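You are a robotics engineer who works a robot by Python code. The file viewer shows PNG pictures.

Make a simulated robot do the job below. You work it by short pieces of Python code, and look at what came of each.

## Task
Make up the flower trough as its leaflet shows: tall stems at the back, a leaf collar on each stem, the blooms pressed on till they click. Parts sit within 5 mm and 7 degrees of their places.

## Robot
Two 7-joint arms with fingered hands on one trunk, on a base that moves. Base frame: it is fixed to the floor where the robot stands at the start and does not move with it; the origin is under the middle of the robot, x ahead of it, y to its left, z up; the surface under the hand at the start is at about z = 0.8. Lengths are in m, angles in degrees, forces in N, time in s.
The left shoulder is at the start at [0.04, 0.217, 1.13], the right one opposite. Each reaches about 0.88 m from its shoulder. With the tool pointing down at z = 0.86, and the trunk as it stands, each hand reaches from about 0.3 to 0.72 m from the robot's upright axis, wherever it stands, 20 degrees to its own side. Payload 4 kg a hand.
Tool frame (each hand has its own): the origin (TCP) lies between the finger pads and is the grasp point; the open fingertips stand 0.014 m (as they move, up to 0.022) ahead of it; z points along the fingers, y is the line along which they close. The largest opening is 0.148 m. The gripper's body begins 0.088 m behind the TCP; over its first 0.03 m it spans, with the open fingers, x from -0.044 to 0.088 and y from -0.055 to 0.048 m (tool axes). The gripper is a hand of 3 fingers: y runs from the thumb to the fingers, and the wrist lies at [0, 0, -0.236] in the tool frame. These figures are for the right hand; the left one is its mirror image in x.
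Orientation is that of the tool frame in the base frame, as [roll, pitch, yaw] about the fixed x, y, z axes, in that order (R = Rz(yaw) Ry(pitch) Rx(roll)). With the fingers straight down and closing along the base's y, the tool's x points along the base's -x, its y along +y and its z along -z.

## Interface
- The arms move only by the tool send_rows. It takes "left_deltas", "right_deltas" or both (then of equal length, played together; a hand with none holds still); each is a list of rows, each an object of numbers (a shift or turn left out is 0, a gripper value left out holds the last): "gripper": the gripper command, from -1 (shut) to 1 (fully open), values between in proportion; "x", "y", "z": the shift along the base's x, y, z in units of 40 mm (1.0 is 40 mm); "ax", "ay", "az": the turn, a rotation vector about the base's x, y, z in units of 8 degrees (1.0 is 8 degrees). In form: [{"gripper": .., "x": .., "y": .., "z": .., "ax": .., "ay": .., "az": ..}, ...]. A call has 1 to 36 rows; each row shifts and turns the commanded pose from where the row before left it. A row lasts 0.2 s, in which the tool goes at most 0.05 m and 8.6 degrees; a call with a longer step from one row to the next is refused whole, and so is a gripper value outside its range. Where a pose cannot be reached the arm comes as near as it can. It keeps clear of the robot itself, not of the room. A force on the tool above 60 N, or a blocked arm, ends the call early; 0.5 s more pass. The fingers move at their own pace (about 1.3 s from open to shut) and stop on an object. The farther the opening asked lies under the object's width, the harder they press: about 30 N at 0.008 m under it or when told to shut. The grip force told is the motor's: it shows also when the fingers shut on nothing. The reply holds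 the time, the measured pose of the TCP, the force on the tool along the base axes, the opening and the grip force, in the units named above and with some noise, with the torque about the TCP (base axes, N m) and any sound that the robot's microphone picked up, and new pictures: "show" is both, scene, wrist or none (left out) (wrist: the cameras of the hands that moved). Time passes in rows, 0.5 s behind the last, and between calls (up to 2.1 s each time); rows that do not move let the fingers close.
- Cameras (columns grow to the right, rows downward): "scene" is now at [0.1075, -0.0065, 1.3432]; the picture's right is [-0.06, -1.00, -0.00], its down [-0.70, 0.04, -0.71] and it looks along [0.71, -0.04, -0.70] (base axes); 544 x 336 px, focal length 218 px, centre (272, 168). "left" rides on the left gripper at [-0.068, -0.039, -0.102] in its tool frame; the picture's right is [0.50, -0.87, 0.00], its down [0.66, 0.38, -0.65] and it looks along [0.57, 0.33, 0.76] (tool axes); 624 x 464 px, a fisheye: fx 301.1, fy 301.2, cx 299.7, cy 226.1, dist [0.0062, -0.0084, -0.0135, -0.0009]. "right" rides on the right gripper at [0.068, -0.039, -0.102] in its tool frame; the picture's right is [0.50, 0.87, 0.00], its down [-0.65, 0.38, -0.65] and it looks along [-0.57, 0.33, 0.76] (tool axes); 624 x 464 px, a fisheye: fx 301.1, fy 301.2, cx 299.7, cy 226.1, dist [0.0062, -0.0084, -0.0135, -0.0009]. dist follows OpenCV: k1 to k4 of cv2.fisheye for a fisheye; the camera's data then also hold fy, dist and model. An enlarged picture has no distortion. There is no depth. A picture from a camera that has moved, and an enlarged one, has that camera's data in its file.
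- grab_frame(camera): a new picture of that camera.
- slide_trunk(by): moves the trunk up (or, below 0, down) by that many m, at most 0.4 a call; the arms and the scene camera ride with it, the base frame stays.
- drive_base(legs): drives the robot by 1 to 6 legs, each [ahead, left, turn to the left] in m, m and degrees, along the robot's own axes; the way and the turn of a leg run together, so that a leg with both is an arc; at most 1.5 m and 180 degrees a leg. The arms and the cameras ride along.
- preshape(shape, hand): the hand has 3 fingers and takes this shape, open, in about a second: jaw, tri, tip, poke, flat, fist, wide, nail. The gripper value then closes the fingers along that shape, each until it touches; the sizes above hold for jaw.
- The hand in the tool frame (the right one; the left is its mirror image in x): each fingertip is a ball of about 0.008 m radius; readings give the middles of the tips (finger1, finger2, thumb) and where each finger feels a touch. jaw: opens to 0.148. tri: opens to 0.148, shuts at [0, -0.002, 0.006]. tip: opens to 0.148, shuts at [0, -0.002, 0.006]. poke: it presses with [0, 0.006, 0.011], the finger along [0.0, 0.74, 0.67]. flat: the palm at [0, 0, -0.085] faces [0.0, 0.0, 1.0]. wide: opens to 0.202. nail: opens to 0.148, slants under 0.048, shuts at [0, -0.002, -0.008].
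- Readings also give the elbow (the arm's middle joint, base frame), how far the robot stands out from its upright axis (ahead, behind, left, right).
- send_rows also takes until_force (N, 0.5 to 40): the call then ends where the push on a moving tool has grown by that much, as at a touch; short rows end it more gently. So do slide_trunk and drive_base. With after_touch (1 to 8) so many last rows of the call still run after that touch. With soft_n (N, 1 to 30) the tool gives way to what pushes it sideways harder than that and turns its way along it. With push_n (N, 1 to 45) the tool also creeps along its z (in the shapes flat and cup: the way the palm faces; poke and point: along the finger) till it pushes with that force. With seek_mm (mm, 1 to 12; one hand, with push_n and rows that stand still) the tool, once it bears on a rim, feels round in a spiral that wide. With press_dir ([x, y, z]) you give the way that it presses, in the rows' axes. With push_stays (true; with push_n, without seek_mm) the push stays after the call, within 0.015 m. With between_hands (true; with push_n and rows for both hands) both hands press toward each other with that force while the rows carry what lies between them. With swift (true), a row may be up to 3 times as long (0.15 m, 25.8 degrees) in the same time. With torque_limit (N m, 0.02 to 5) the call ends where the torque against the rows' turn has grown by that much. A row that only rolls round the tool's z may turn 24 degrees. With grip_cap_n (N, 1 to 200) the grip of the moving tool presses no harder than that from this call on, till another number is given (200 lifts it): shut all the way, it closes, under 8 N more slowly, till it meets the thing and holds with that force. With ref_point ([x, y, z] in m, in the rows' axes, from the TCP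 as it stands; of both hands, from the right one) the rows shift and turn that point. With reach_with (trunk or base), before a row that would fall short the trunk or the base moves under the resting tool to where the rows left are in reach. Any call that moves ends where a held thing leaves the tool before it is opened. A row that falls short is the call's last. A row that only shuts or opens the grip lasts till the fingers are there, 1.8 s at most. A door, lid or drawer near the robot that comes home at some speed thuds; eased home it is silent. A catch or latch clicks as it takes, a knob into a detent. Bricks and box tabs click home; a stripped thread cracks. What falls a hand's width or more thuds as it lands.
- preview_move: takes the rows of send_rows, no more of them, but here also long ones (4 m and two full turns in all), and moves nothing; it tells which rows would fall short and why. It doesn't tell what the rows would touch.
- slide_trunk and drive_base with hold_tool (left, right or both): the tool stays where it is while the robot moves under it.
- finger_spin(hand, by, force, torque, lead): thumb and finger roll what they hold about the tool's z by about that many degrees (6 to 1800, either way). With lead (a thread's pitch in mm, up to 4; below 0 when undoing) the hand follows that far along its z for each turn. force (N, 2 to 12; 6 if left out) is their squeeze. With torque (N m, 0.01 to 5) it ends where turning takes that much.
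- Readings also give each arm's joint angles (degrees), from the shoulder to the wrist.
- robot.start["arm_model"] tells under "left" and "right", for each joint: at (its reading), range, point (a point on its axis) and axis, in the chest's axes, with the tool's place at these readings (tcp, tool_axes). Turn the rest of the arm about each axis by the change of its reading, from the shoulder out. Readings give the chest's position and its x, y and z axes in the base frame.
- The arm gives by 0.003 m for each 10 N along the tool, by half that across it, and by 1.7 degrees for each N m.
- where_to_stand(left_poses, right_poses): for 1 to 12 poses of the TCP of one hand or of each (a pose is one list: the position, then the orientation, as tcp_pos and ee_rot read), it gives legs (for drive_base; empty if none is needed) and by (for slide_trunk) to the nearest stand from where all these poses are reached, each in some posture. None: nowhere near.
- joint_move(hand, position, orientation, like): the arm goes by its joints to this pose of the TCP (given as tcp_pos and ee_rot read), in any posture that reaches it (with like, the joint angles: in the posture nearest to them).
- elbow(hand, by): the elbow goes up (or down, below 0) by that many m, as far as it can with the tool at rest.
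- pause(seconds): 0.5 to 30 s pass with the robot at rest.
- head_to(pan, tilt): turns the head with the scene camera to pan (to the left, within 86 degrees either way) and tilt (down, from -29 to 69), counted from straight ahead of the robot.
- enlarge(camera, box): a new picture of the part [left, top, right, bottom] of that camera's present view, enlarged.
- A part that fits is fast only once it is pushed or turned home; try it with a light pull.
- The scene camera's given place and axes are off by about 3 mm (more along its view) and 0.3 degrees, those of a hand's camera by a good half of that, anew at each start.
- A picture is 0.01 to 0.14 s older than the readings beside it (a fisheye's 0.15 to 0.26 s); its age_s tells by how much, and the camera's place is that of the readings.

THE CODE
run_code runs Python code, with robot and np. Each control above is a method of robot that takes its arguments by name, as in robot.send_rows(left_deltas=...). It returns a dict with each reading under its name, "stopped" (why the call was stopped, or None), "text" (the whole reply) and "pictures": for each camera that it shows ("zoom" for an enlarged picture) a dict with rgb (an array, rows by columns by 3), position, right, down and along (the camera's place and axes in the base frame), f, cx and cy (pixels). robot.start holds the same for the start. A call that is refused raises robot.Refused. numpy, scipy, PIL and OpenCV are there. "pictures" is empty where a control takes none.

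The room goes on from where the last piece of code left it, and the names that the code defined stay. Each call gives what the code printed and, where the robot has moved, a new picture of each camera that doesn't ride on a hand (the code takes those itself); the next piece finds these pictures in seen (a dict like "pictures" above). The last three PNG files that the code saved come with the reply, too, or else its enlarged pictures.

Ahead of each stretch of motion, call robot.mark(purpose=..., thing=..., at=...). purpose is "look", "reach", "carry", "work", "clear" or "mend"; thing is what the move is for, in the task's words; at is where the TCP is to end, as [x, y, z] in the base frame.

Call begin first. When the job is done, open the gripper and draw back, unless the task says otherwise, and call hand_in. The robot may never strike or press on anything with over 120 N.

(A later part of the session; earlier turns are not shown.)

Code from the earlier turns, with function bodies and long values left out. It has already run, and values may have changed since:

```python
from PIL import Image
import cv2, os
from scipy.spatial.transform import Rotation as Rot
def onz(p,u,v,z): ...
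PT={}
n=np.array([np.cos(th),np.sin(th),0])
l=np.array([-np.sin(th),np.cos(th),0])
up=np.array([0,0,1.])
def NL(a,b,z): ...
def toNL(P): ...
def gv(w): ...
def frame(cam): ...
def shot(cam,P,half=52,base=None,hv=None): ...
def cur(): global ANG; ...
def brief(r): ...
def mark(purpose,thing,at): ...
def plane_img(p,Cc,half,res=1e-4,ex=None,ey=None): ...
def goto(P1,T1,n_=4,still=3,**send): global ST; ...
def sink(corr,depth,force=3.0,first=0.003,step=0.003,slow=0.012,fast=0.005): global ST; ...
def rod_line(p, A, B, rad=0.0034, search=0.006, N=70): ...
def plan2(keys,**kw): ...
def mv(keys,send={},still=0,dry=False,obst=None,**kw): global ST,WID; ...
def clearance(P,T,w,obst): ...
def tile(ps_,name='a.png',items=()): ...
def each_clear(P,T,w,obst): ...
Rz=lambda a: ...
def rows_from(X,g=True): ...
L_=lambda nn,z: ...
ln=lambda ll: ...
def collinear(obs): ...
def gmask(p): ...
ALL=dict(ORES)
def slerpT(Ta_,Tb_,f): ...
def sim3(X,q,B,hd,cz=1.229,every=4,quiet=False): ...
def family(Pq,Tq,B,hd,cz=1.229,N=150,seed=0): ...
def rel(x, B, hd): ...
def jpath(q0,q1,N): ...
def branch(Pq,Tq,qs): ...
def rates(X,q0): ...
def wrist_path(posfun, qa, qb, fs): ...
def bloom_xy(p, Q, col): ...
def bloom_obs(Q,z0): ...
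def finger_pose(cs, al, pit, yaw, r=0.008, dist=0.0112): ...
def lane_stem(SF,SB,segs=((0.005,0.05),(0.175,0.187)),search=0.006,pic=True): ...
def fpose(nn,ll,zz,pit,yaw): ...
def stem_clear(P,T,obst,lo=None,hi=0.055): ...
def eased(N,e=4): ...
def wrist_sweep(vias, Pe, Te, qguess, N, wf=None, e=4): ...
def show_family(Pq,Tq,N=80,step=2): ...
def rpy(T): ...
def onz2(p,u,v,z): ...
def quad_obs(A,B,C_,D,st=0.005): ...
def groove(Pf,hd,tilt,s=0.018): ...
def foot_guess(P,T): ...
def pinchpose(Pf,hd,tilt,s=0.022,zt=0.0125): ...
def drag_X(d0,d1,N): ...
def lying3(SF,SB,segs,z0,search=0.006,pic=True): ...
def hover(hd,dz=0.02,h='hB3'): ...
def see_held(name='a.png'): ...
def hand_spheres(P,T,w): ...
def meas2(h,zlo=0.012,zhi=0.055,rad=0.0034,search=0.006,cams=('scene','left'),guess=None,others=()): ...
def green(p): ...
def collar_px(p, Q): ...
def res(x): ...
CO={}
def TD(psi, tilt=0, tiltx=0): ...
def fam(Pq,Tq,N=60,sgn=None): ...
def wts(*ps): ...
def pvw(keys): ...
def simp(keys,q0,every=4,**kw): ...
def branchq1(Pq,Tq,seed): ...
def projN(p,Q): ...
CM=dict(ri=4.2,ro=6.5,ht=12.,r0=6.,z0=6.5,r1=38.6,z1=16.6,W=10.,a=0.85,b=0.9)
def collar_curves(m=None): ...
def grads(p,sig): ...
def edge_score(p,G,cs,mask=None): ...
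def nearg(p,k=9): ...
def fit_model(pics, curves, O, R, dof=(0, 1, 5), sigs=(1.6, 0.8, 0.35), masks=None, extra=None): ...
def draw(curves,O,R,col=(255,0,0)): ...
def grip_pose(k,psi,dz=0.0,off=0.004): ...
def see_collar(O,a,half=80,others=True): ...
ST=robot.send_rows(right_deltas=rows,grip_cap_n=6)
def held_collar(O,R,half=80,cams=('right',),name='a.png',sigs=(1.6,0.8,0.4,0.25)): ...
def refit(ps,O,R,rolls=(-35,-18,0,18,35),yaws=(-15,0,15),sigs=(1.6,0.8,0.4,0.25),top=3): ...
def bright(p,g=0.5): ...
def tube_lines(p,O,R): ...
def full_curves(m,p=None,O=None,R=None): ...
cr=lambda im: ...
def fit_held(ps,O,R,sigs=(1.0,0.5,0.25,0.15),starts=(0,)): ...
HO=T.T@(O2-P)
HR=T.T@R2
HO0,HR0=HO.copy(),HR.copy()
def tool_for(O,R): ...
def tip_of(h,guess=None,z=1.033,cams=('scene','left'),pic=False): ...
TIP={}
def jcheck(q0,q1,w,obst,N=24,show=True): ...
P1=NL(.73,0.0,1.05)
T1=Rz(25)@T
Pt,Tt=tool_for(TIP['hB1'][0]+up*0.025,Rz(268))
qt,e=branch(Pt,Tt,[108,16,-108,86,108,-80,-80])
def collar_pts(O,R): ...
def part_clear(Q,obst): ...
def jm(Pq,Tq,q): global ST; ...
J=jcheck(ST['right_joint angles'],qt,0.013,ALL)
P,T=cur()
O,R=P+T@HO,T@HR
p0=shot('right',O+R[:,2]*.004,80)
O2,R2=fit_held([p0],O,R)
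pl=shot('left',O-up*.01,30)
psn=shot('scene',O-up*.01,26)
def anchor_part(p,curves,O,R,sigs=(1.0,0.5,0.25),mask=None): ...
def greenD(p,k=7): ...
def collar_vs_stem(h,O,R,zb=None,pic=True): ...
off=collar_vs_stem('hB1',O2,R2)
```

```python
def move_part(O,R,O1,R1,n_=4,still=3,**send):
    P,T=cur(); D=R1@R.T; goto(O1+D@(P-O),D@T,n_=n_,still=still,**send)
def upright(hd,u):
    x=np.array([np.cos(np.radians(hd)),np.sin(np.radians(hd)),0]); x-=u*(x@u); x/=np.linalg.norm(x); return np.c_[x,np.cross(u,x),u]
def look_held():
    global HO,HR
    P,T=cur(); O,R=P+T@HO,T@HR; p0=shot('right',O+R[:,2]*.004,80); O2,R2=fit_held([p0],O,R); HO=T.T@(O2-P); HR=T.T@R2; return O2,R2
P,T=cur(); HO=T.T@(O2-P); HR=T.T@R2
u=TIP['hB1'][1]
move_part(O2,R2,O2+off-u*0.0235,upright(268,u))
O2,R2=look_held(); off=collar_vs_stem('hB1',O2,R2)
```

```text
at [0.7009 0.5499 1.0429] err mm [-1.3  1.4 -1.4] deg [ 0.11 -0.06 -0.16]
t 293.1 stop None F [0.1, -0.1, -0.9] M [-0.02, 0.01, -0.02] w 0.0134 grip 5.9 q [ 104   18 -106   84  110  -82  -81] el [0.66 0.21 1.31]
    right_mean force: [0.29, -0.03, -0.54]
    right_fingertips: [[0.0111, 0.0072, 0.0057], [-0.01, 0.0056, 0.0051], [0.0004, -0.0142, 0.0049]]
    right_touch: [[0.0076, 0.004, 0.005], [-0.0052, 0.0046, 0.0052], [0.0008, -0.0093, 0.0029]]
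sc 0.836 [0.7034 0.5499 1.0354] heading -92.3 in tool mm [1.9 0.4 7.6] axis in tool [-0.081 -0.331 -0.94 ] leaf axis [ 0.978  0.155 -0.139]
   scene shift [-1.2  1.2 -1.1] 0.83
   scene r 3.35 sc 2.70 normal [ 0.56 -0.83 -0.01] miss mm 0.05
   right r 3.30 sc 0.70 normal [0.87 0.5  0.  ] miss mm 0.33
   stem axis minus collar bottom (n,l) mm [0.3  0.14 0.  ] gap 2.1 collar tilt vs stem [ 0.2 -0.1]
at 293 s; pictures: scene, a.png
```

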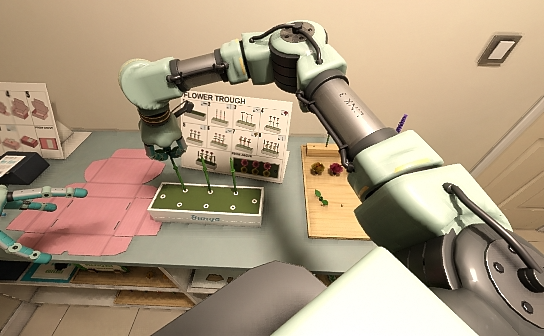

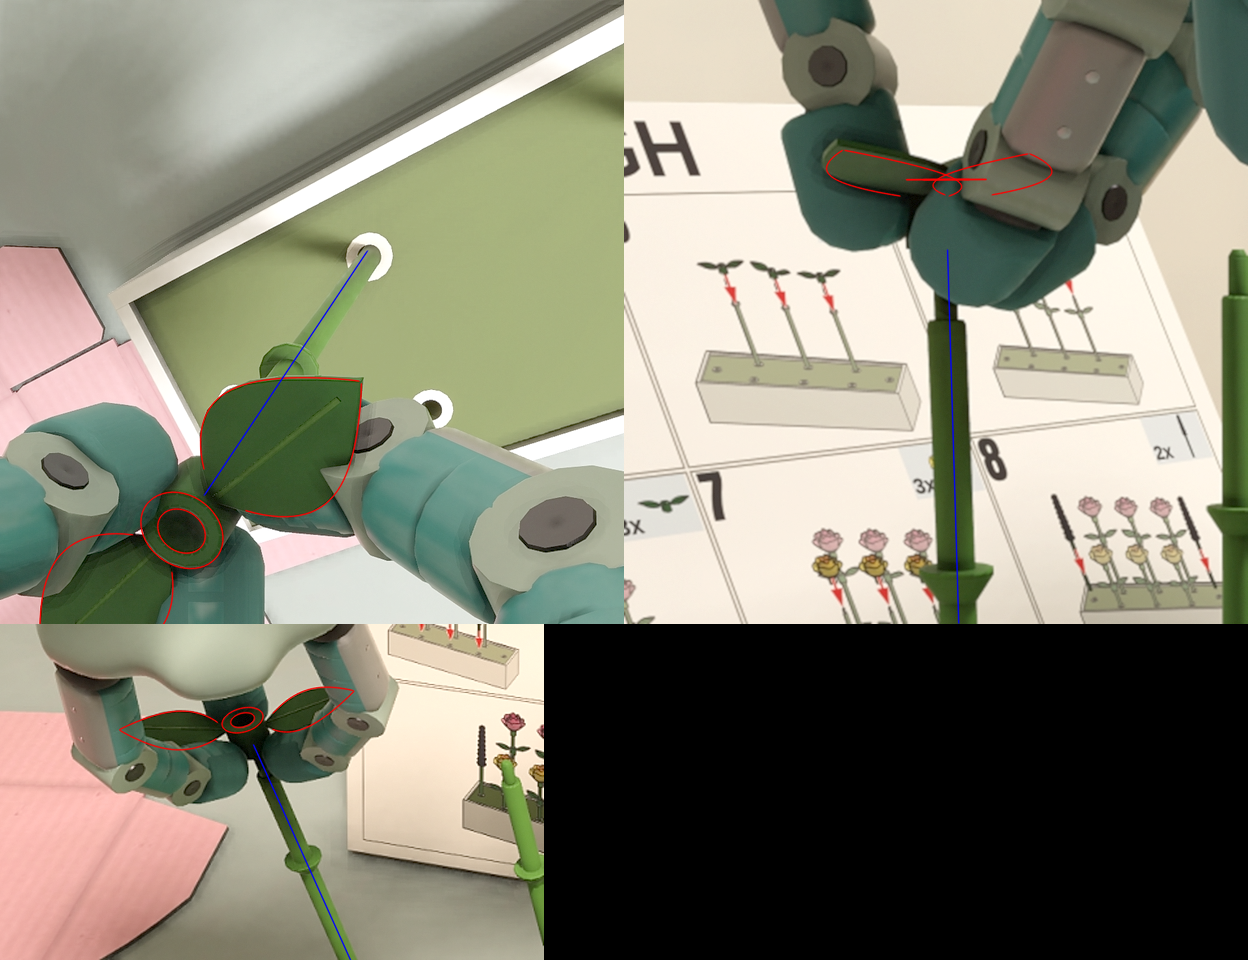

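```python
sink(off[:2],0.0555,force=2.0,first=0.002,step=0.003,slow=0.017)
O2,R2=look_held()
tile([bright(shot('right',O2,90),0.6),shot('left',O2,44),bright(shot('scene',O2,40),0.7)],items=draw(collar_curves(),O2,R2))
```

```text
moved mm [  1.51  -1.05 -54.52] z 0.9884
t 296.5 stop None F [-0.2, -0.5, 0.7] M [-0.01, 0.02, 0.01] w 0.0134 grip 6.3 q [  98   18 -107   84  103  -78  -80] el [0.66 0.22 1.27]
    right_fingertips: [[0.0111, 0.0072, 0.0057], [-0.0086, 0.006, 0.005], [0.0001, -0.013, 0.005]]
    right_touch: [[0.0083, 0.0043, 0.0052], [-0.0056, 0.003, 0.0045], [0.0014, -0.0086, 0.0032]]
sc 0.687 [0.7049 0.5494 0.9809] heading -92.1 in tool mm [1.7 0.7 7.6] axis in tool [-0.077 -0.325 -0.943] leaf axis [ 0.979  0.155 -0.134]
at 296 s; pictures: scene, a.png
```

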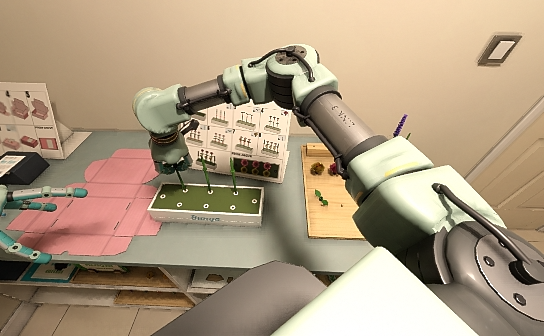

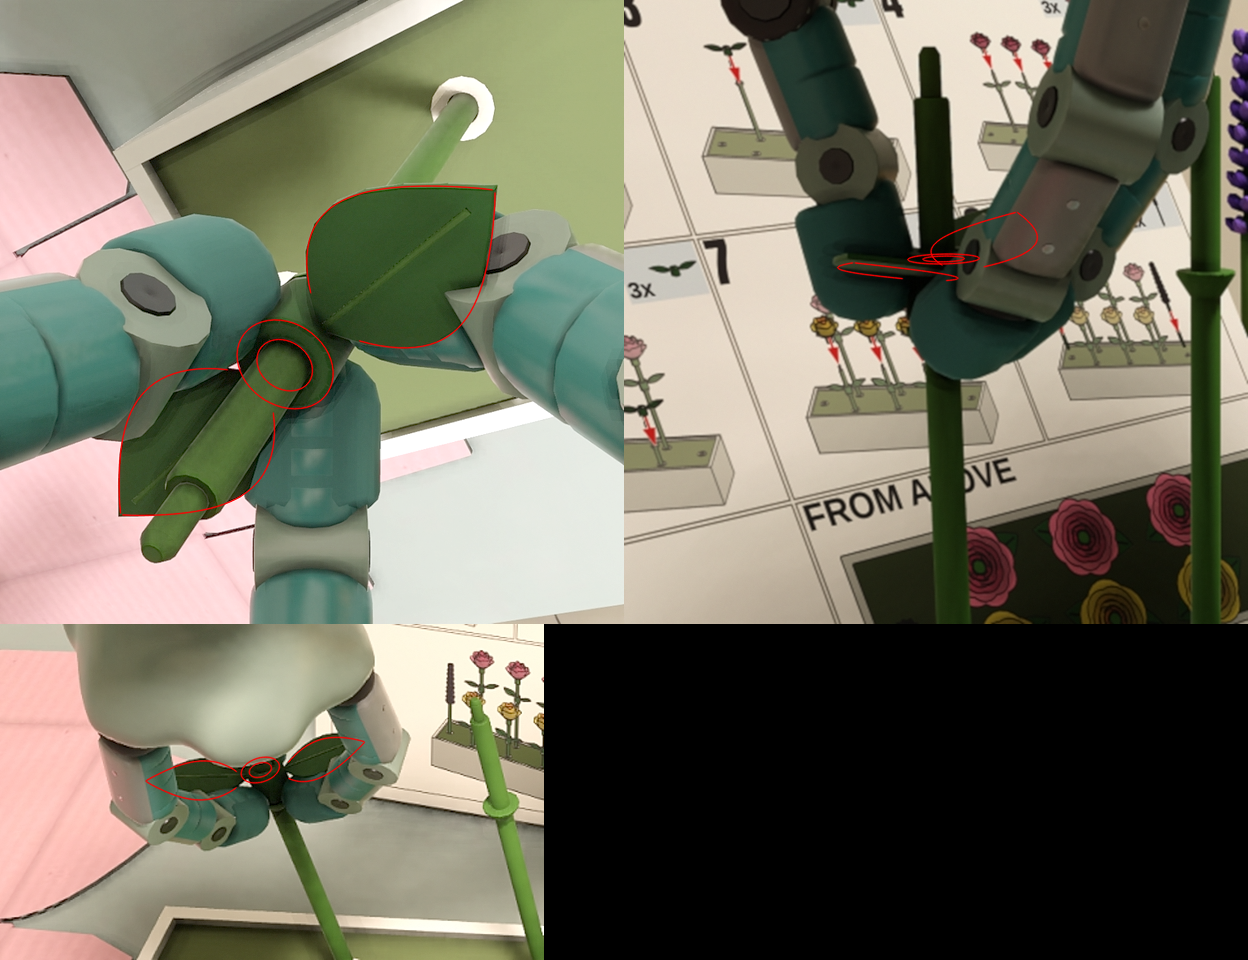

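```python
P,T=cur(); OB={k:ALL[k] for k in ('B2','B3','leaflet')}
print(each_clear(P,T,0.075,OB), each_clear(P+up*0.05,T,0.075,OB))
ST=robot.send_rows(right_deltas=[dict(z=-0.0015/.04)]*3,until_force=2.0); brief(ST); print(toNL(cur()[0]))
O2,R2=look_held()
```

```text
{'B2': 6.2, 'B3': 84.7, 'leaflet': 186.5} {'B2': 17.4, 'B3': 90.8, 'leaflet': 210.7}
t 297.7 stop stopped in row 3 (right hand): the force on the tool changed by as much as was asked; the commanded pose now lies on the row's line, as far along as the tool got F [0.5, 0.3, 2.7] M [0.02, -0.01, -0.04] w 0.0126 grip 6.1 q [  98   17 -107   84  102  -78  -80] el [0.66 0.22 1.27]
    right_fingertips: [[0.0111, 0.0061, 0.0054], [-0.0101, 0.0051, 0.0066], [0.0007, -0.014, 0.005]]
    right_touch: [[0.0074, 0.0034, 0.0052], [-0.0069, 0.003, 0.0044], [0.0013, -0.0085, 0.0032]]
    stopped in row 3 (right hand): the force on the tool changed by as much as was asked; the commanded pose now lies on the row's line, as far along as the tool got
[0.7032 0.5497 0.9857]
sc 0.696 [0.7056 0.5503 0.9782] heading -92.7 in tool mm [1.4 0.2 7.7] axis in tool [-0.074 -0.329 -0.941] leaf axis [ 0.977  0.166 -0.135]
at 298 s; pictures: scene, 1327_zoom.png
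```

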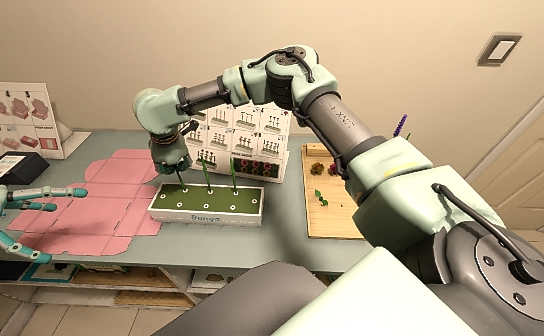

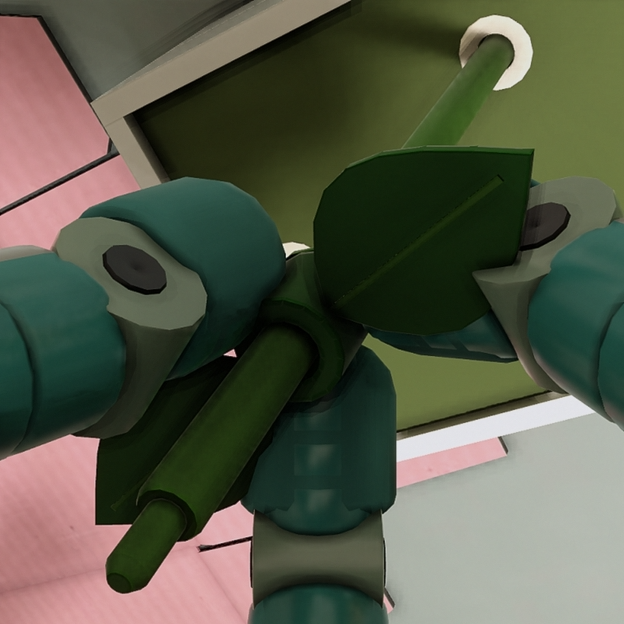

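```python
P,T=cur(); mark('clear','leaf collar',P+up*0.08)
ST=robot.send_rows(right_deltas=[dict(gripper=gv(0.03)),dict(gripper=gv(0.066)),dict()]); WID=0.066; brief(ST)
p0=shot('right',O2,100); O3,R3=fit_held([p0],O2,R2)
tile([bright(p0,0.6),shot('left',O2,44),bright(shot('scene',O2,40),0.7)],items=draw(collar_curves(),O3,R3))
```

```text
t 299.7 stop None F [0.2, -0.2, 0.7] M [0.02, 0.04, -0.02] w 0.0668 grip 0.0 q [  98   17 -107   84  102  -78  -80] el [0.66 0.22 1.27]
    right_mean force: [0.08, 0.05, 0.34]
    right_fingertips: [[0.0352, 0.0193, 0.0057], [-0.0358, 0.0217, 0.0056], [0.0001, -0.0411, 0.0059]]
sc 1.088 [0.7042 0.55   0.9794] heading -92.8 in tool mm [1.5 0.4 7.2] axis in tool [-0.065 -0.319 -0.945] leaf axis [ 0.977  0.17  -0.125]
at 300 s; pictures: scene, a.png
```

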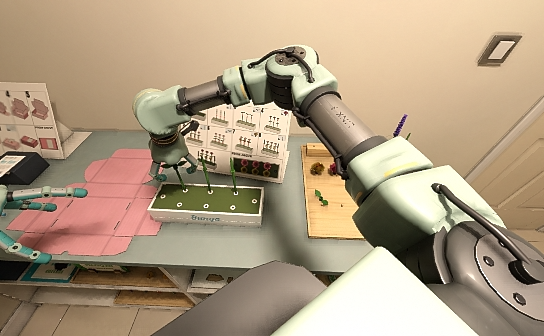

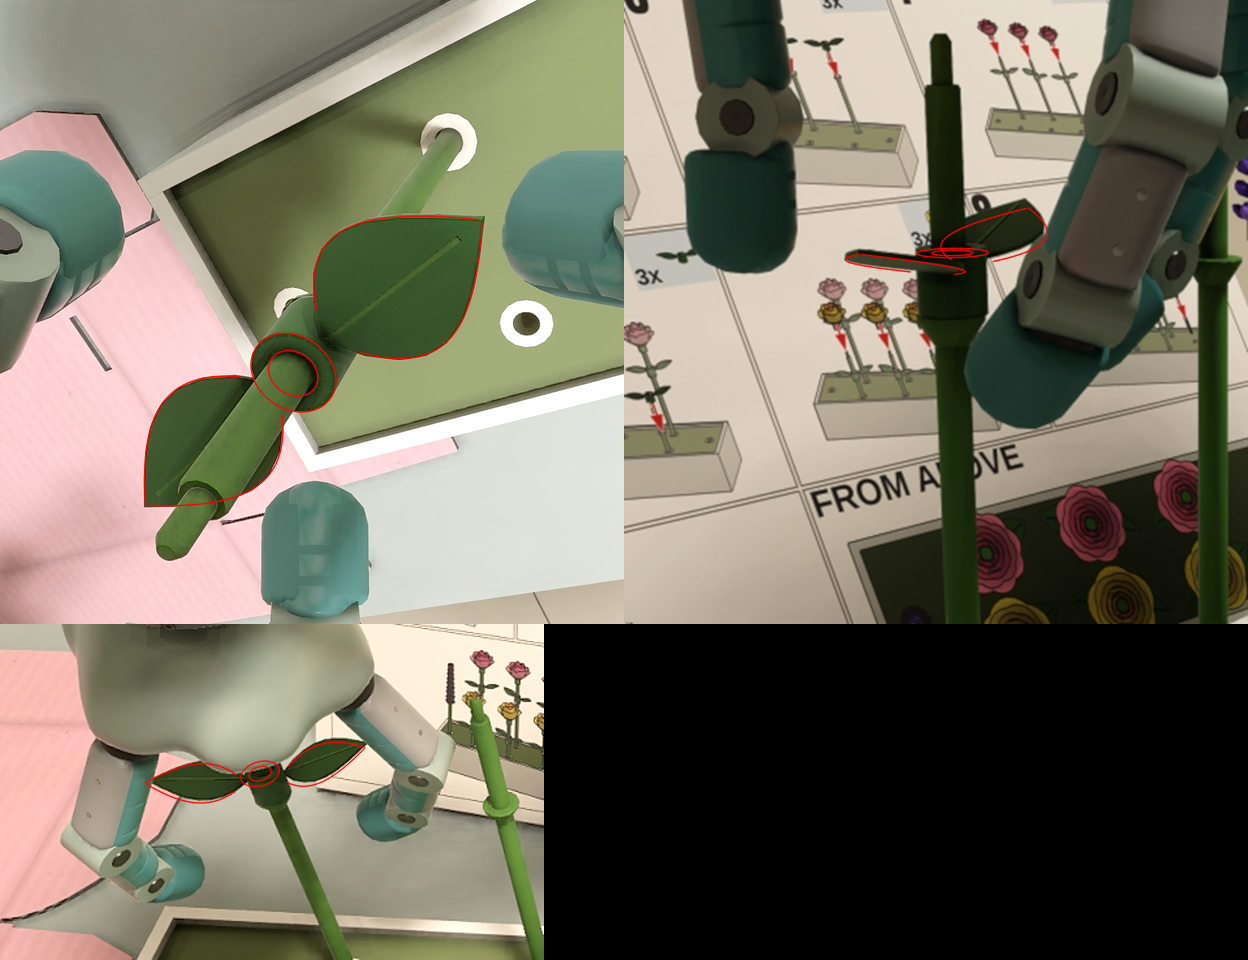

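```python
def collar_obs(O,R):
    pts=[]
    for s in (1,-1):
        for u_ in np.linspace(0.05,1,14):
            hw=CM['W']*np.sin(np.pi*min(u_,.995)**CM['a'])**CM['b']
            for k in (-1,0,1): pts.append([s*(CM['r0']+u_*(CM['r1']-CM['r0'])),k*hw,CM['z0']+u_*(CM['z1']-CM['z0'])])
    pts+=[[6*np.cos(a),6*np.sin(a),z] for a in np.arange(0,6.2,.8) for z in (1,11)]
    return O+np.array(pts)*1e-3@R.T,0.0007
ALL['cB1']=collar_obs(O3,R3); PLACED={'hB1':(O3,R3)}
def psi_of(T): return np.degrees(np.arctan2(T[1,1],T[0,1]))
def yaw_keys(T0,T1,turn):
    dT=Rz(-turn)@T1
    return lambda f:Rz(turn*f)@slerpT(T0,dT,f)
def path_clear(keys,obst,**kw):
    X,rows=plan2(keys,**kw); out={}
    for i,x in enumerate(X):
        for k,v in each_clear(x[0],x[1],x[2],obst).items():
            if k not in out or v<out[k][0]: out[k]=(v,i)
    print(len(rows),'rows',{k:v for k,v in out.items() if v[0]<40}); return X
P,T=cur(); Pg,Tg=grip_pose('c5',28,0.03); print(psi_of(T),psi_of(Tg))
m=yaw_keys(T,Tg,psi_of(Tg)-psi_of(T)%360)
keys=[(P+up*0.06-n*0.003,T,0.066),(P+up*0.105-n*0.003,T,0.066),(NL(.71,.33,1.10),m(.25),0.066),(NL(.73,.05,1.04),m(.6),0.06),(Pg+up*0.05,m(.98),0.052),(Pg,Tg,0.05)]
X=path_clear(keys,ALL,vmax=0.045,wmax=8.3,blend=0.03)
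simp([(P,T,.066)]+keys,ST['right_joint angles'],vmax=0.045,wmax=8.3,blend=0.03)
print(robot.preview_move(right_deltas=rows_from(X))['text'])
```

```text
-172.97378959654688 28.301279103289943
25 rows {'B1': (20.9, 1), 'B2': (8.1, 0), 'B3': (39.5, 6), 'floor': (30.6, 25), 'cB1': (1.5, 1)}
   0 [0.7  0.55 0.99] [  97   17 -107   83  103  -77  -81] el [0.66 0.22 1.27]
   4 [0.7  0.52 1.09] [ 110   21 -107   88  117  -86  -74] el [0.66 0.19 1.35]
   8 [0.71 0.34 1.1 ] [ 123   39 -119  110  123  -91  -42] el [0.66 0.06 1.39]
   12 [0.72 0.18 1.07] [ 133   59 -133  121  124  -96  -20] el [ 0.64 -0.07  1.36]
   16 [0.73 0.02 1.03] [ 147   87 -144  118  127 -117   -3] el [ 0.58 -0.19  1.25]
   20 [ 0.75 -0.12  0.96] [ 149  111 -135  102  121 -135    6] el [ 0.5  -0.23  1.13]
   24 [ 0.76 -0.23  0.87] [ 160  122 -134   77  101 -129   -3] el [ 0.48 -0.21  1.06]
   25 [ 0.76 -0.23  0.86] [ 161  124 -135   76   98 -127   -4] el [ 0.48 -0.2   1.05]
   rates [ 5.  8.  4.  8.  6.  8. 10.] err 0.0001
every row is in reach
right fingertips at the last pose, as now bent (base frame): [[0.628, -0.442, 0.849], [0.663, -0.504, 0.849], [0.591, -0.502, 0.849]]
at 300 s; pictures: scene
```

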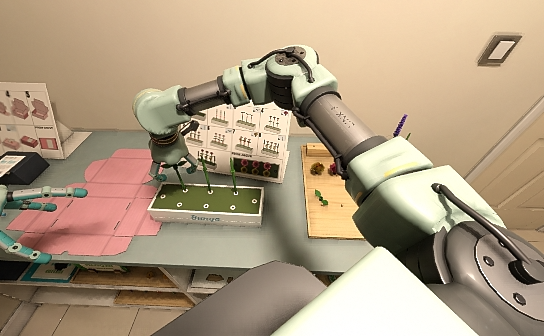

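```python
def leave(R,T,w,end,turn=0):
    P,_=cur(); s=np.cross(up,R[:,0]); s*=np.sign(s@T[:,1])
    return [(P+s*0.007+up*0.006,T,w),(P+s*0.009+up*0.06,T,w),(P+s*0.012+up*0.10,T,w),(end,Rz(turn)@T,0.05)]
keys=leave(R3,T,0.066,NL(.68,.36,1.11),-20)
X=path_clear(keys,ALL,blend=0.015); Q,rt,e=rates(X,ST['right_joint angles']); print(Q[-1].round(),e)
Pg,Tg=grip_pose('c5',28,0.045); fam(Pg,Tg,sgn=-1)
qg,e=branch(Pg,Tg,[100,88,-115,78,120,-80,-15]); J=jcheck(Q[-1],qg,0.05,ALL)
```

```text
11 rows {'B1': (15.2, 2), 'B2': (8.1, 0), 'cB1': (6.5, 2)}
[ 123.   40. -115.  118.  117.  -89.  -50.] 0.0001832855405070451
    [ -47  119  -45   77 -161  -37  -82] el [ 0.63 -0.11  1.33]
    [157  71 134  77 157 -42 -50] el [ 0.58 -0.17  1.32]
    [ -63  127  -50   77 -124  -46 -103] el [ 0.66 -0.06  1.31]
    [ 105   47  125   77 -100  -58 -110] el [ 0.68 -0.02  1.28]
    [  85  101 -112   77  119  -75  -18] el [ 0.51 -0.24  1.23]
    [-62  74  49  77 112 -90 -12] el [ 0.49 -0.25  1.18]
    [ 142  114 -136   77  106 -109   -6] el [ 0.48 -0.24  1.12]
    [  66   35   99   77  -34 -110  -91] el [0.67 0.04 1.11]
    [ -22   59   46   77  102 -127   -2] el [ 0.48 -0.21  1.07]
    [ -10   52   50   77   99 -143    1] el [ 0.49 -0.18  1.03]
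    [   1   47   56   77   97 -161    5] el [ 0.51 -0.14  1.  ]
    [  32   36   75   77   46 -161  -31] el [ 0.59 -0.03  1.  ]
[  98.  102. -121.   77.  116.  -80.  -16.] least 29 mm b4 at 21 [[0.74, 0.31, 1.08], [0.79, 0.24, 1.04], [0.83, 0.14, 1.0], [0.84, 0.03, 0.95], [0.82, -0.1, 0.9]] max tilt 20
at 300 s; pictures: none, as the robot has not moved
```

```python
mark('clear','leaf collar',keys[-1][0]); mv(keys,blend=0.015)
Pg,Tg=grip_pose('c5',28,0.055); qg,e=branch(Pg,Tg,[96,100,-119,78,118,-80,-16]); J=jcheck(ST['right_joint angles'],qg,0.05,ALL)
assert min(clearance(a,b,0.05,ALL)[0] for a,b in J)>0.02
mark('reach','leaf collar',Pg-up*0.055); jm(Pg,Tg,qg)
CO['c5']=see_collar(*CO['c5'])
```

```text
rows 11 at [0.679  0.3605 1.1108] err mm [-1.   0.5  0.8]
t 303.2 stop None F [0.1, 0.5, -0.3] M [-0.01, 0.01, 0.0] w 0.0509 grip 0.1 q [ 123   39 -115  119  117  -90  -49] el [0.66 0.06 1.39]
    right_fingertips: [[0.0285, 0.0165, 0.0055], [-0.0281, 0.0173, 0.0057], [0.0006, -0.0331, 0.0064]]
[  96.  103. -118.   78.  117.  -81.  -15.] least 36 mm b4 at 21 [[0.74, 0.31, 1.09], [0.79, 0.24, 1.05], [0.82, 0.15, 1.0], [0.83, 0.03, 0.95], [0.81, -0.09, 0.91]] max tilt 20
at [ 0.7579 -0.2267  0.8801] err mm [-0.4 -0.5 -0.4] deg [-0.  -0.2  0.2]
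t 306.8 stop None F [-0.3, 0.8, -0.3] M [0.02, 0.01, 0.02] w 0.0509 grip 0.1 q [  92  103 -114   80  117  -80  -15] el [ 0.5  -0.25  1.22]
    right_fingertips: [[0.0285, 0.0165, 0.0055], [-0.0281, 0.0173, 0.0057], [0.0006, -0.0331, 0.0064]]
collar [ 0.755  -0.2262  0.81  ] 118.7 sc 1.25 in tool mm [ 2.6 -1.7 70.1] yaw in tool -0.2
at 307 s; pictures: scene, a.png
```

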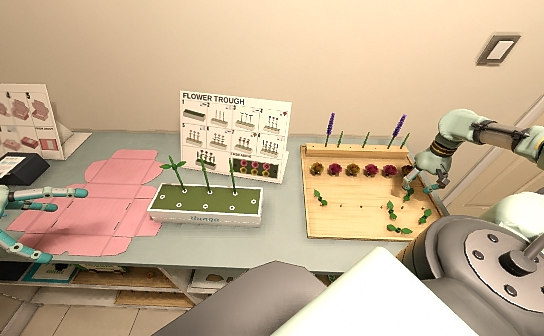

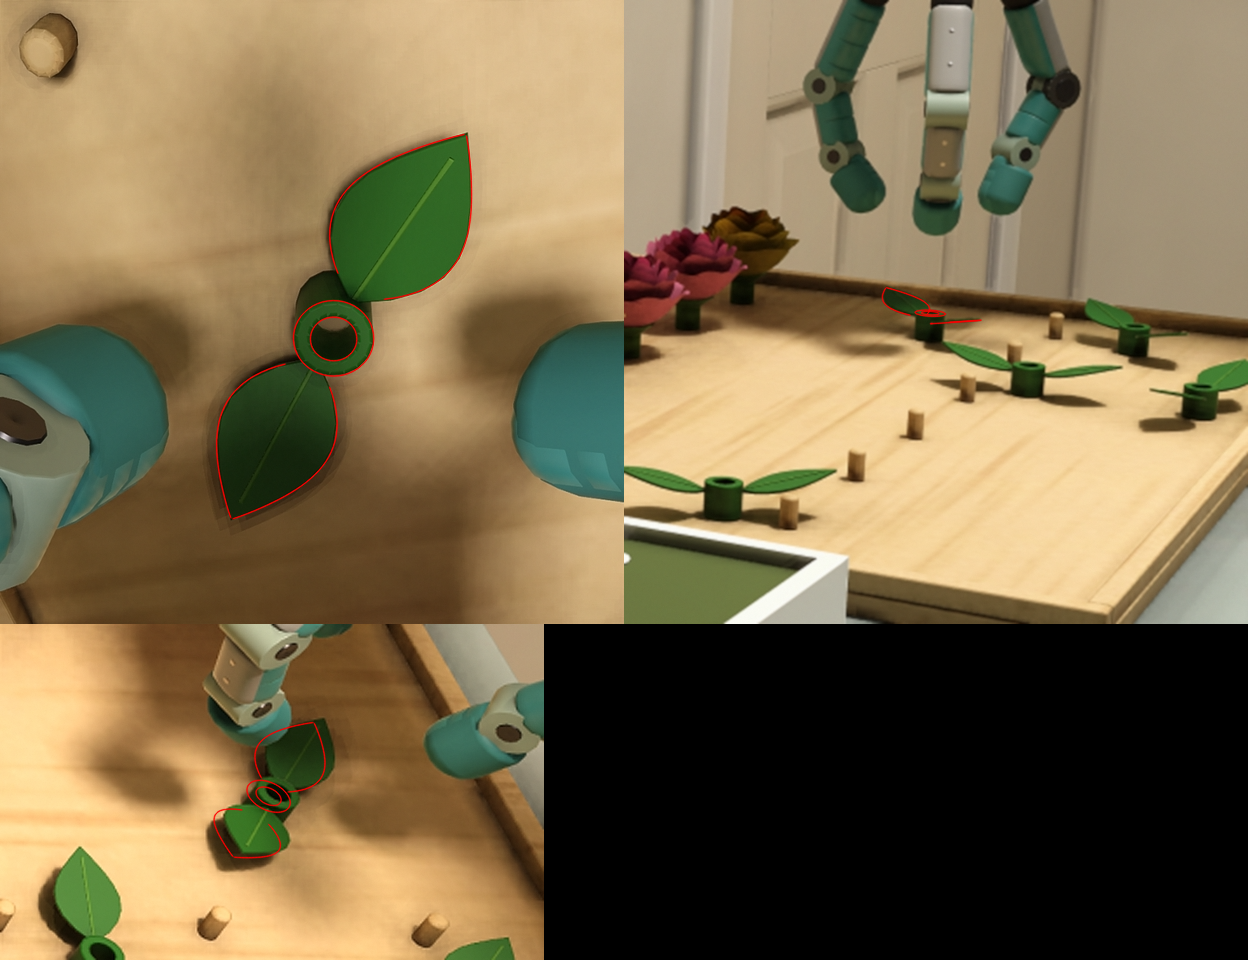

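```python
Sf=frame('scene'); ims=[]
for k,Q in {'c3':NL(.689,-.146,.822),'c4':NL(.619,-.145,.822),'c6':NL(.668,-.249,.822)}.items():
    p=shot('scene',Q,26,Sf); hc_,t1,t2,ar=collar_px(p,Q); c=onz(p,*hc_,.822)-up*.012; d=onz(p,*t1,.8265)-onz(p,*t2,.8265)
    O_,R_,sc=fit_model([p],collar_curves(),c,Rz(np.degrees(np.arctan2(d[1],d[0]))),masks=[nearg(p)]); CO[k]=(O_,np.degrees(np.arctan2(R_[1,0],R_[0,0]))%180); print(k,toNL(O_),round(CO[k][1],1),round(sc,2))
im,g=plane_img(shot('scene',NL(.67,-.17,.82),60,Sf),NL(.67,-.17,.82),0.13,3e-4,n,l)
im=np.ascontiguousarray(np.clip(im,0,255).astype(np.uint8)); print(im.shape,g[0])
Image.fromarray(im).save('b.png')
def pick_collar(k,psi,w=0.047,cap=6,off=0.004):
    global ST,WID,HO,HR
    Pg,Tg=grip_pose(k,psi,0.0,off); Pg[2]=0.8254
    mv([(Pg+up*0.02,Tg,w),(Pg+up*0.005,Tg,w)],vmax=0.02,blend=0.01,ease=2)
    P,T=cur(); d=Pg-P
    ST=robot.send_rows(right_deltas=[dict(x=float(d[0]/.04),y=float(d[1]/.04),z=float(d[2]/.08)),dict(z=float(d[2]/.08))],until_force=3.0); print(ST['stopped'],ST['right_ft_force'],toNL(cur()[0]))
    ST=robot.send_rows(right_deltas=[dict(gripper=-1.0),dict()],grip_cap_n=cap); WID=0.; brief(ST); print(toNL(cur()[0]))
def held_guess():
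    global HO,HR
    P,T=cur(); p0=shot('right',P+T@HO0+T@HR0[:,2]*.004,80); best=None
    for ya in (0,-10,-20):
        for ro in (0,-10):
            R=T@HR0@Rz(ya)@Rot.from_euler('x',ro,degrees=True).as_matrix(); piv=np.array([0,0,.009]); cs=[c-piv for c in collar_curves()]
            c2,R2,sc=fit_model([p0],cs,P+T@(HO0+HR0@piv),R,dof=(0,1,2,3,4,5),masks=[nearg(p0,7)],sigs=(1.6,0.8,0.4))
            if best is None or sc>best[0]: best=(sc,c2-R2@piv,R2)
    O2,R2=fit_held([p0],best[1],best[2],starts=(0,-0.003,0.003)); HO=T.T@(O2-P); HR=T.T@R2
    tile([bright(p0),shot('left',O2,12)],items=draw(collar_curves(),O2,R2)); return O2,R2
pick_collar('c5',28)
O2,R2=held_guess()
```

```text
c3 [ 0.6887 -0.1477  0.81  ] 153.4 1.46
c4 [ 0.619  -0.1471  0.81  ] 54.9 1.51
c6 [ 0.6688 -0.2502  0.81  ] 114.4 1.34
(868, 868, 3) -0.13
rows 4 at [ 0.7604 -0.2244  0.8319] err mm [ 2.8 -1.2  1.5]
t 308.0 stop None F [0.2, -0.1, -0.8] M [0.0, 0.0, -0.03] w 0.0458 grip 0.0 q [  90   99 -123   76  118  -68  -20] el [ 0.52 -0.24  1.21]
    right_fingertips: [[0.0271, 0.0161, 0.0056], [-0.0268, 0.0161, 0.0062], [-0.0007, -0.0319, 0.0059]]
None [-0.3, -0.5, 0.5] [ 0.7563 -0.2221  0.8255]
t 310.6 stop None F [0.3, 0.2, -0.2] M [0.0, -0.03, 0.01] w 0.0083 grip 5.9 q [  89   99 -124   77  117  -66  -20] el [ 0.52 -0.24  1.21]
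    right_mean force: [-0.05, 0.07, 0.11]
    right_fingertips: [[0.006, 0.0029, 0.0043], [-0.012, 0.009, 0.0061], [-0.0003, -0.0115, 0.0067]]
    right_touch: [[0.0018, 0.0012, 0.0029], [-0.0091, 0.0039, 0.0057], [-0.0029, -0.006, 0.0057]]
[ 0.7564 -0.2221  0.8256]
sc 0.793 [ 0.7598 -0.2248  0.8131] heading 111.4 in tool mm [-4.3  0.1 12.5] axis in tool [-0.354 -0.217 -0.909] leaf axis [ 0.916  0.113 -0.384]
at 311 s; pictures: scene, b.png, a.png
```

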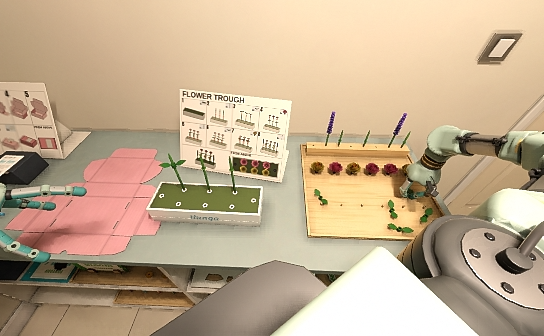

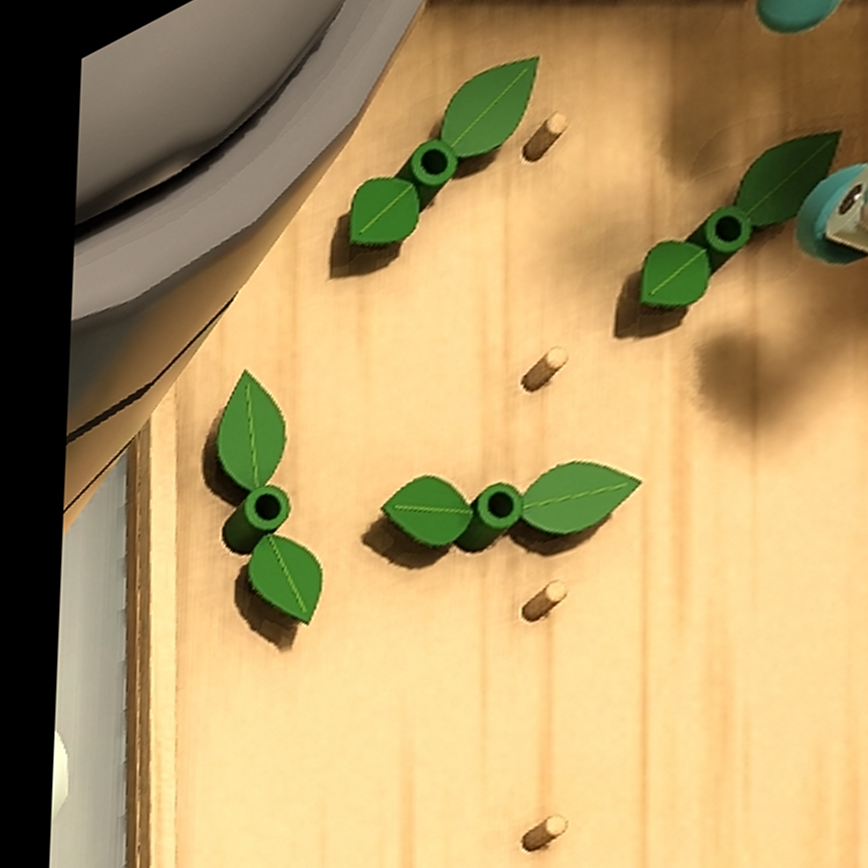

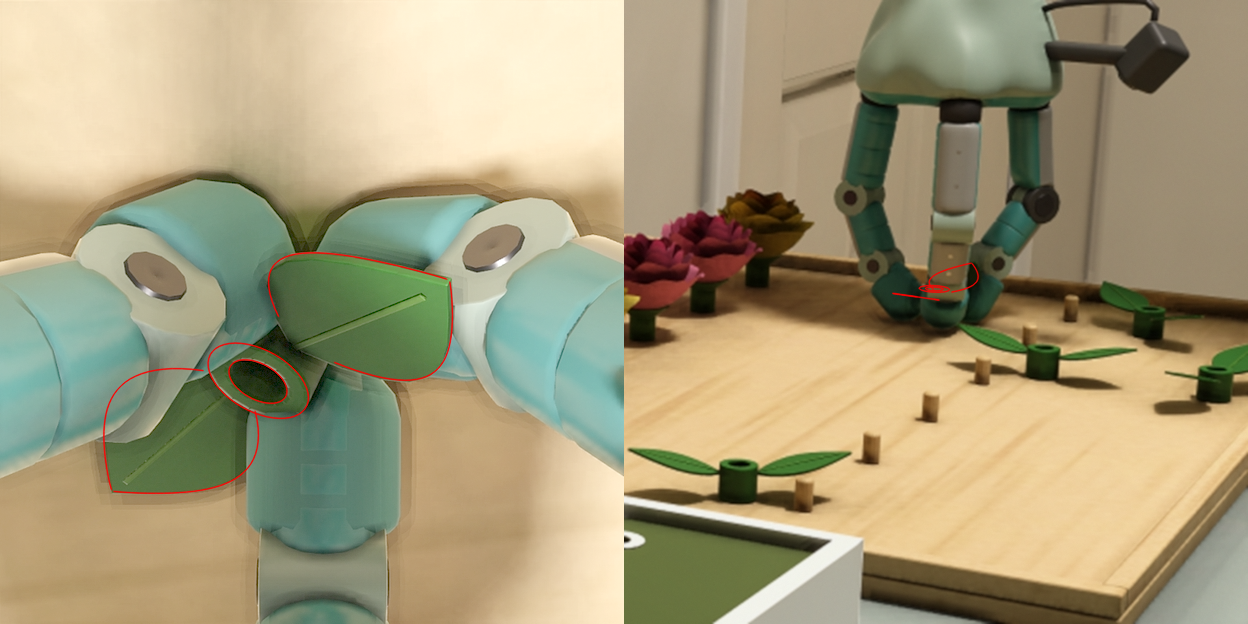

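```python
P,T=cur(); mark('carry','leaf collar',np.r_[PT['hB2'][:2],0.987])
mv([(P+up*0.03,T),(NL(.73,-.12,1.04),Rz(25)@T)],still=1,vmax=0.03)
O2,R2=look_held(); p0=shot('right',O2,80)
tile([bright(p0),shot('left',O2,12)],items=draw(collar_curves(),O2,R2))
```

```text
rows 12 at [ 0.7305 -0.1202  1.0408] err mm [ 0.5 -0.2  0.8]
t 313.3 stop None F [0.5, 0.1, -0.4] M [0.01, 0.0, -0.05] w 0.0085 grip 5.2 q [  85  106  -77  105  135 -121    3] el [ 0.49 -0.26  1.24]
    right_fingertips: [[0.0058, 0.0041, 0.0028], [-0.0128, 0.0078, 0.0061], [0.0002, -0.0125, 0.0059]]
    right_touch: [[0.0007, 0.0011, 0.0021], [-0.0105, 0.0029, 0.0058], [-0.0024, -0.0064, 0.0057]]
sc 0.838 [ 0.7366 -0.1207  1.0265] heading 130.8 in tool mm [-6.   1.3 14.3] axis in tool [-0.41  -0.29  -0.865] leaf axis [ 0.861  0.19  -0.472]
at 313 s; pictures: scene, a.png
```

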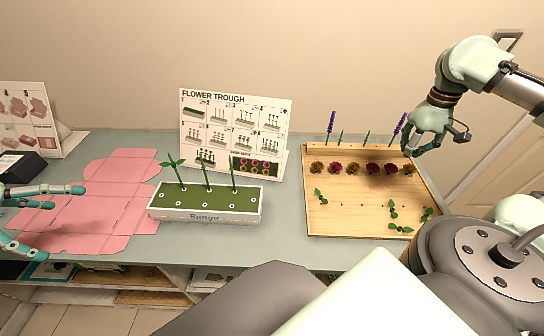

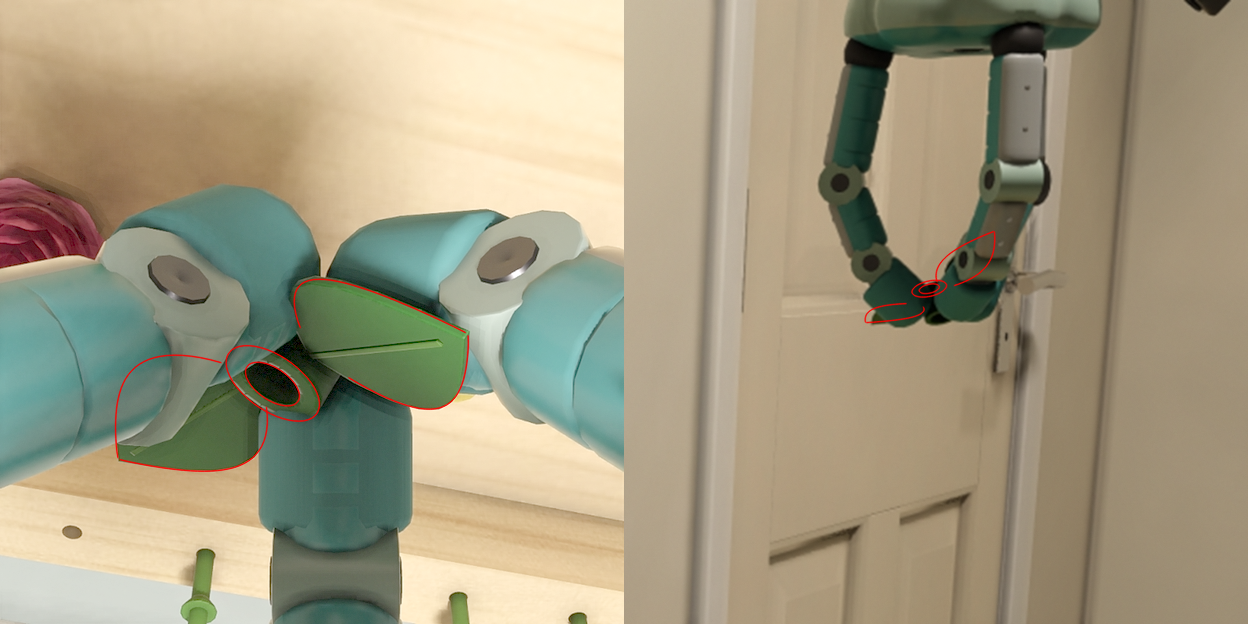

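```python
ST=robot.send_rows(right_deltas=[dict()]*3,grip_cap_n=3); brief(ST)
O2,R2=look_held()
```

```text
t 314.4 stop None F [-0.7, -0.3, -0.8] M [-0.03, -0.01, 0.02] w 0.0079 grip 3.0 q [  85  105  -77  104  135 -121    3] el [ 0.49 -0.26  1.24]
    right_mean force: [-0.07, 0.09, 0.07]
    right_fingertips: [[0.0065, 0.0041, 0.0032], [-0.0128, 0.0078, 0.0061], [-0.0001, -0.0123, 0.0077]]
    right_touch: [-, [-0.0096, 0.0043, 0.0061], [-0.0025, -0.0065, 0.0059]]
sc 0.810 [ 0.7336 -0.121   1.0293] heading 137.1 in tool mm [-3.2  0.  11.3] axis in tool [-0.419 -0.279 -0.864] leaf axis [ 0.884  0.094 -0.458]
at 314 s; pictures: scene, 1398_zoom.png
```

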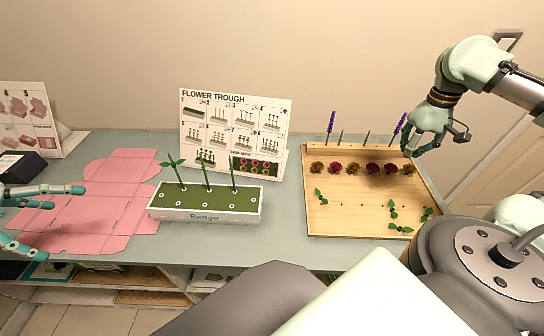

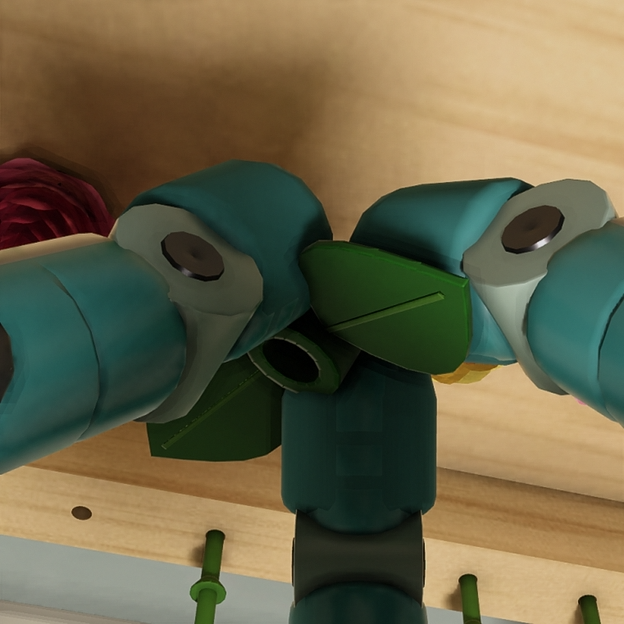

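```python
print(np.degrees(np.arctan2(R2[1,0],R2[0,0])))
for h,hd in (('hB2',228),('hB3',268)):
    Tp,u=TIP[h]; Rt=upright(hd,u)
    for s in (0.025,-0.056):
        Pt,Tt=tool_for(Tp+u*s,Rt); print(h,s,toNL(Pt),toNL(Tt[:,2]).round(2),{k:v for k,v in each_clear(Pt,Tt,0.011,ALL).items() if v<40},{k:v for k,v in each_clear(Pt,Tt,0.066,ALL).items() if v<40})
    fam(*tool_for(Tp+u*0.025,Rt),sgn=-1)
```

```text
137.14632532523254
hB2 0.025 [0.7024 0.4518 1.066 ] [ 0.35  0.38 -0.85] {'B2': 13.7} {'B2': 27.7, 'B3': 36.7}
hB2 -0.056 [0.7015 0.4547 0.985 ] [ 0.35  0.38 -0.85] {'B2': -3.2, 'B3': 26.4, 'cB1': 34.1} {'B2': 23.0, 'B3': 26.4, 'cB1': 21.0}
    [ 129   25 -139  113   90  -46  -28] el [0.63 0.13 1.42]
    [ 118   33 -121  113   92  -65  -28] el [0.67 0.1  1.36]
    [  75   34  -62  113   99 -120  -23] el [0.69 0.11 1.16]
    [  60   22  -37  113  109 -153  -14] el [0.65 0.16 1.07]
hB3 0.025 [0.7049 0.3685 1.0655] [ 0.04  0.52 -0.85] {'B3': 13.7} {'B3': 27.7}
hB3 -0.056 [0.7046 0.3701 0.9845] [ 0.04  0.52 -0.85] {'B3': -3.1} {'B3': 23.1}
    [132 -18 144 114 -70 -74 127] el [0.49 0.32 1.45]
    [ -43  139   27  114  126  -27 -123] el [0.64 0.02 1.42]
    [ 130   48 -139  114  117  -39 -110] el [ 0.65 -0.01  1.37]
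    [ 88  57 -79 114 111 -80 -92] el [ 0.68 -0.03  1.22]
    [  57   43  -32  114  117 -121  -78] el [0.67 0.03 1.1 ]
    [  49   28  -12  114  136 -161  -55] el [0.64 0.1  1.04]
at 314 s; pictures: none, as the robot has not moved
```

```python
h='hB2'; Tp,u=TIP[h]; Rt=upright(228,u); Pt,Tt=tool_for(Tp+u*0.024,Rt); qt,e=branch(Pt,Tt,[110,35,-108,113,93,-75,-28])
J=jcheck(ST['right_joint angles'],qt,0.011,ALL); print([part_clear(collar_pts(a+b@HO,b@HR),ALL) for a,b in J[10::2]], [each_clear(a,b,0.011,{'B3':ALL['B3']})['B3'] for a,b in J[14::1]])
```

```text
[ 110.   36. -109.  113.   93.  -76.  -27.] least 11 mm B3 at 21 [[0.77, -0.02, 1.03], [0.79, 0.08, 1.02], [0.8, 0.18, 1.03], [0.78, 0.28, 1.04], [0.75, 0.37, 1.06]] max tilt 31
[(100, 'leaflet'), (74, 'leaflet'), (87, 'leaflet'), (110, 'leaflet'), (72, 'B3'), (40, 'B3'), (35, 'B3'), (19, 'B2')] [142.0, 119.7, 98.4, 77.7, 56.5, 36.4, 19.1, 11.3, 15.3, 29.5, 47.2]
at 314 s; pictures: none, as the robot has not moved
```

```python
Pt,Tt=tool_for(Tp+u*0.04,Rt); qt,e=branch(Pt,Tt,qt); J=jcheck(ST['right_joint angles'],qt,0.011,ALL)
jm(Pt,Tt,qt)
def look_held():
    global HO,HR
    P,T=cur(); O,R=P+T@HO,T@HR; p0=shot('right',O+R[:,2]*.004,80); O2,R2=fit_held([p0],O,R,starts=(0,-0.003,0.003)); HO=T.T@(O2-P); HR=T.T@R2; return O2,R2
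O2,R2=look_held(); off=collar_vs_stem(h,O2,R2)
```

```text
[ 112.   36. -109.  112.   96.  -77.  -28.] least 24 mm B3 at 21 [[0.77, -0.02, 1.03], [0.79, 0.08, 1.03], [0.8, 0.18, 1.04], [0.78, 0.28, 1.05], [0.75, 0.37, 1.07]] max tilt 31
at [0.7038 0.4522 1.0815] err mm [1.3 0.8 0.5] deg [-0.2 -0.1 -0. ]
t 318.4 stop None F [0.2, -0.7, -0.5] M [-0.01, 0.01, -0.02] w 0.0074 grip 2.8 q [ 111   37 -108  114   95  -78  -27] el [0.68 0.09 1.33]
    right_fingertips: [[0.0058, 0.0048, 0.0046], [-0.0128, 0.0078, 0.0061], [-0.0001, -0.0123, 0.0077]]
    right_touch: [-, [-0.01, 0.0039, 0.0055], [-0.0028, -0.0072, 0.0066]]
sc 0.837 [0.7083 0.4606 1.0727] heading -132.8 in tool mm [-4.2  0.4 12.3] axis in tool [-0.405 -0.285 -0.869] leaf axis [ 0.887  0.11  -0.449]
   scene shift [0.5 1.2 0.9] 0.32
   scene r 3.35 sc 2.08 normal [ 0.41 -0.91 -0.04] miss mm 0.08
   right r 3.40 sc 1.30 normal [ 0.99 -0.12 -0.01] miss mm -0.93
   stem axis minus collar bottom (n,l) mm [-1.   -0.54  0.  ] gap 39.9 collar tilt vs stem [-0.3 -0.6]
at 318 s; pictures: scene, a.png
```

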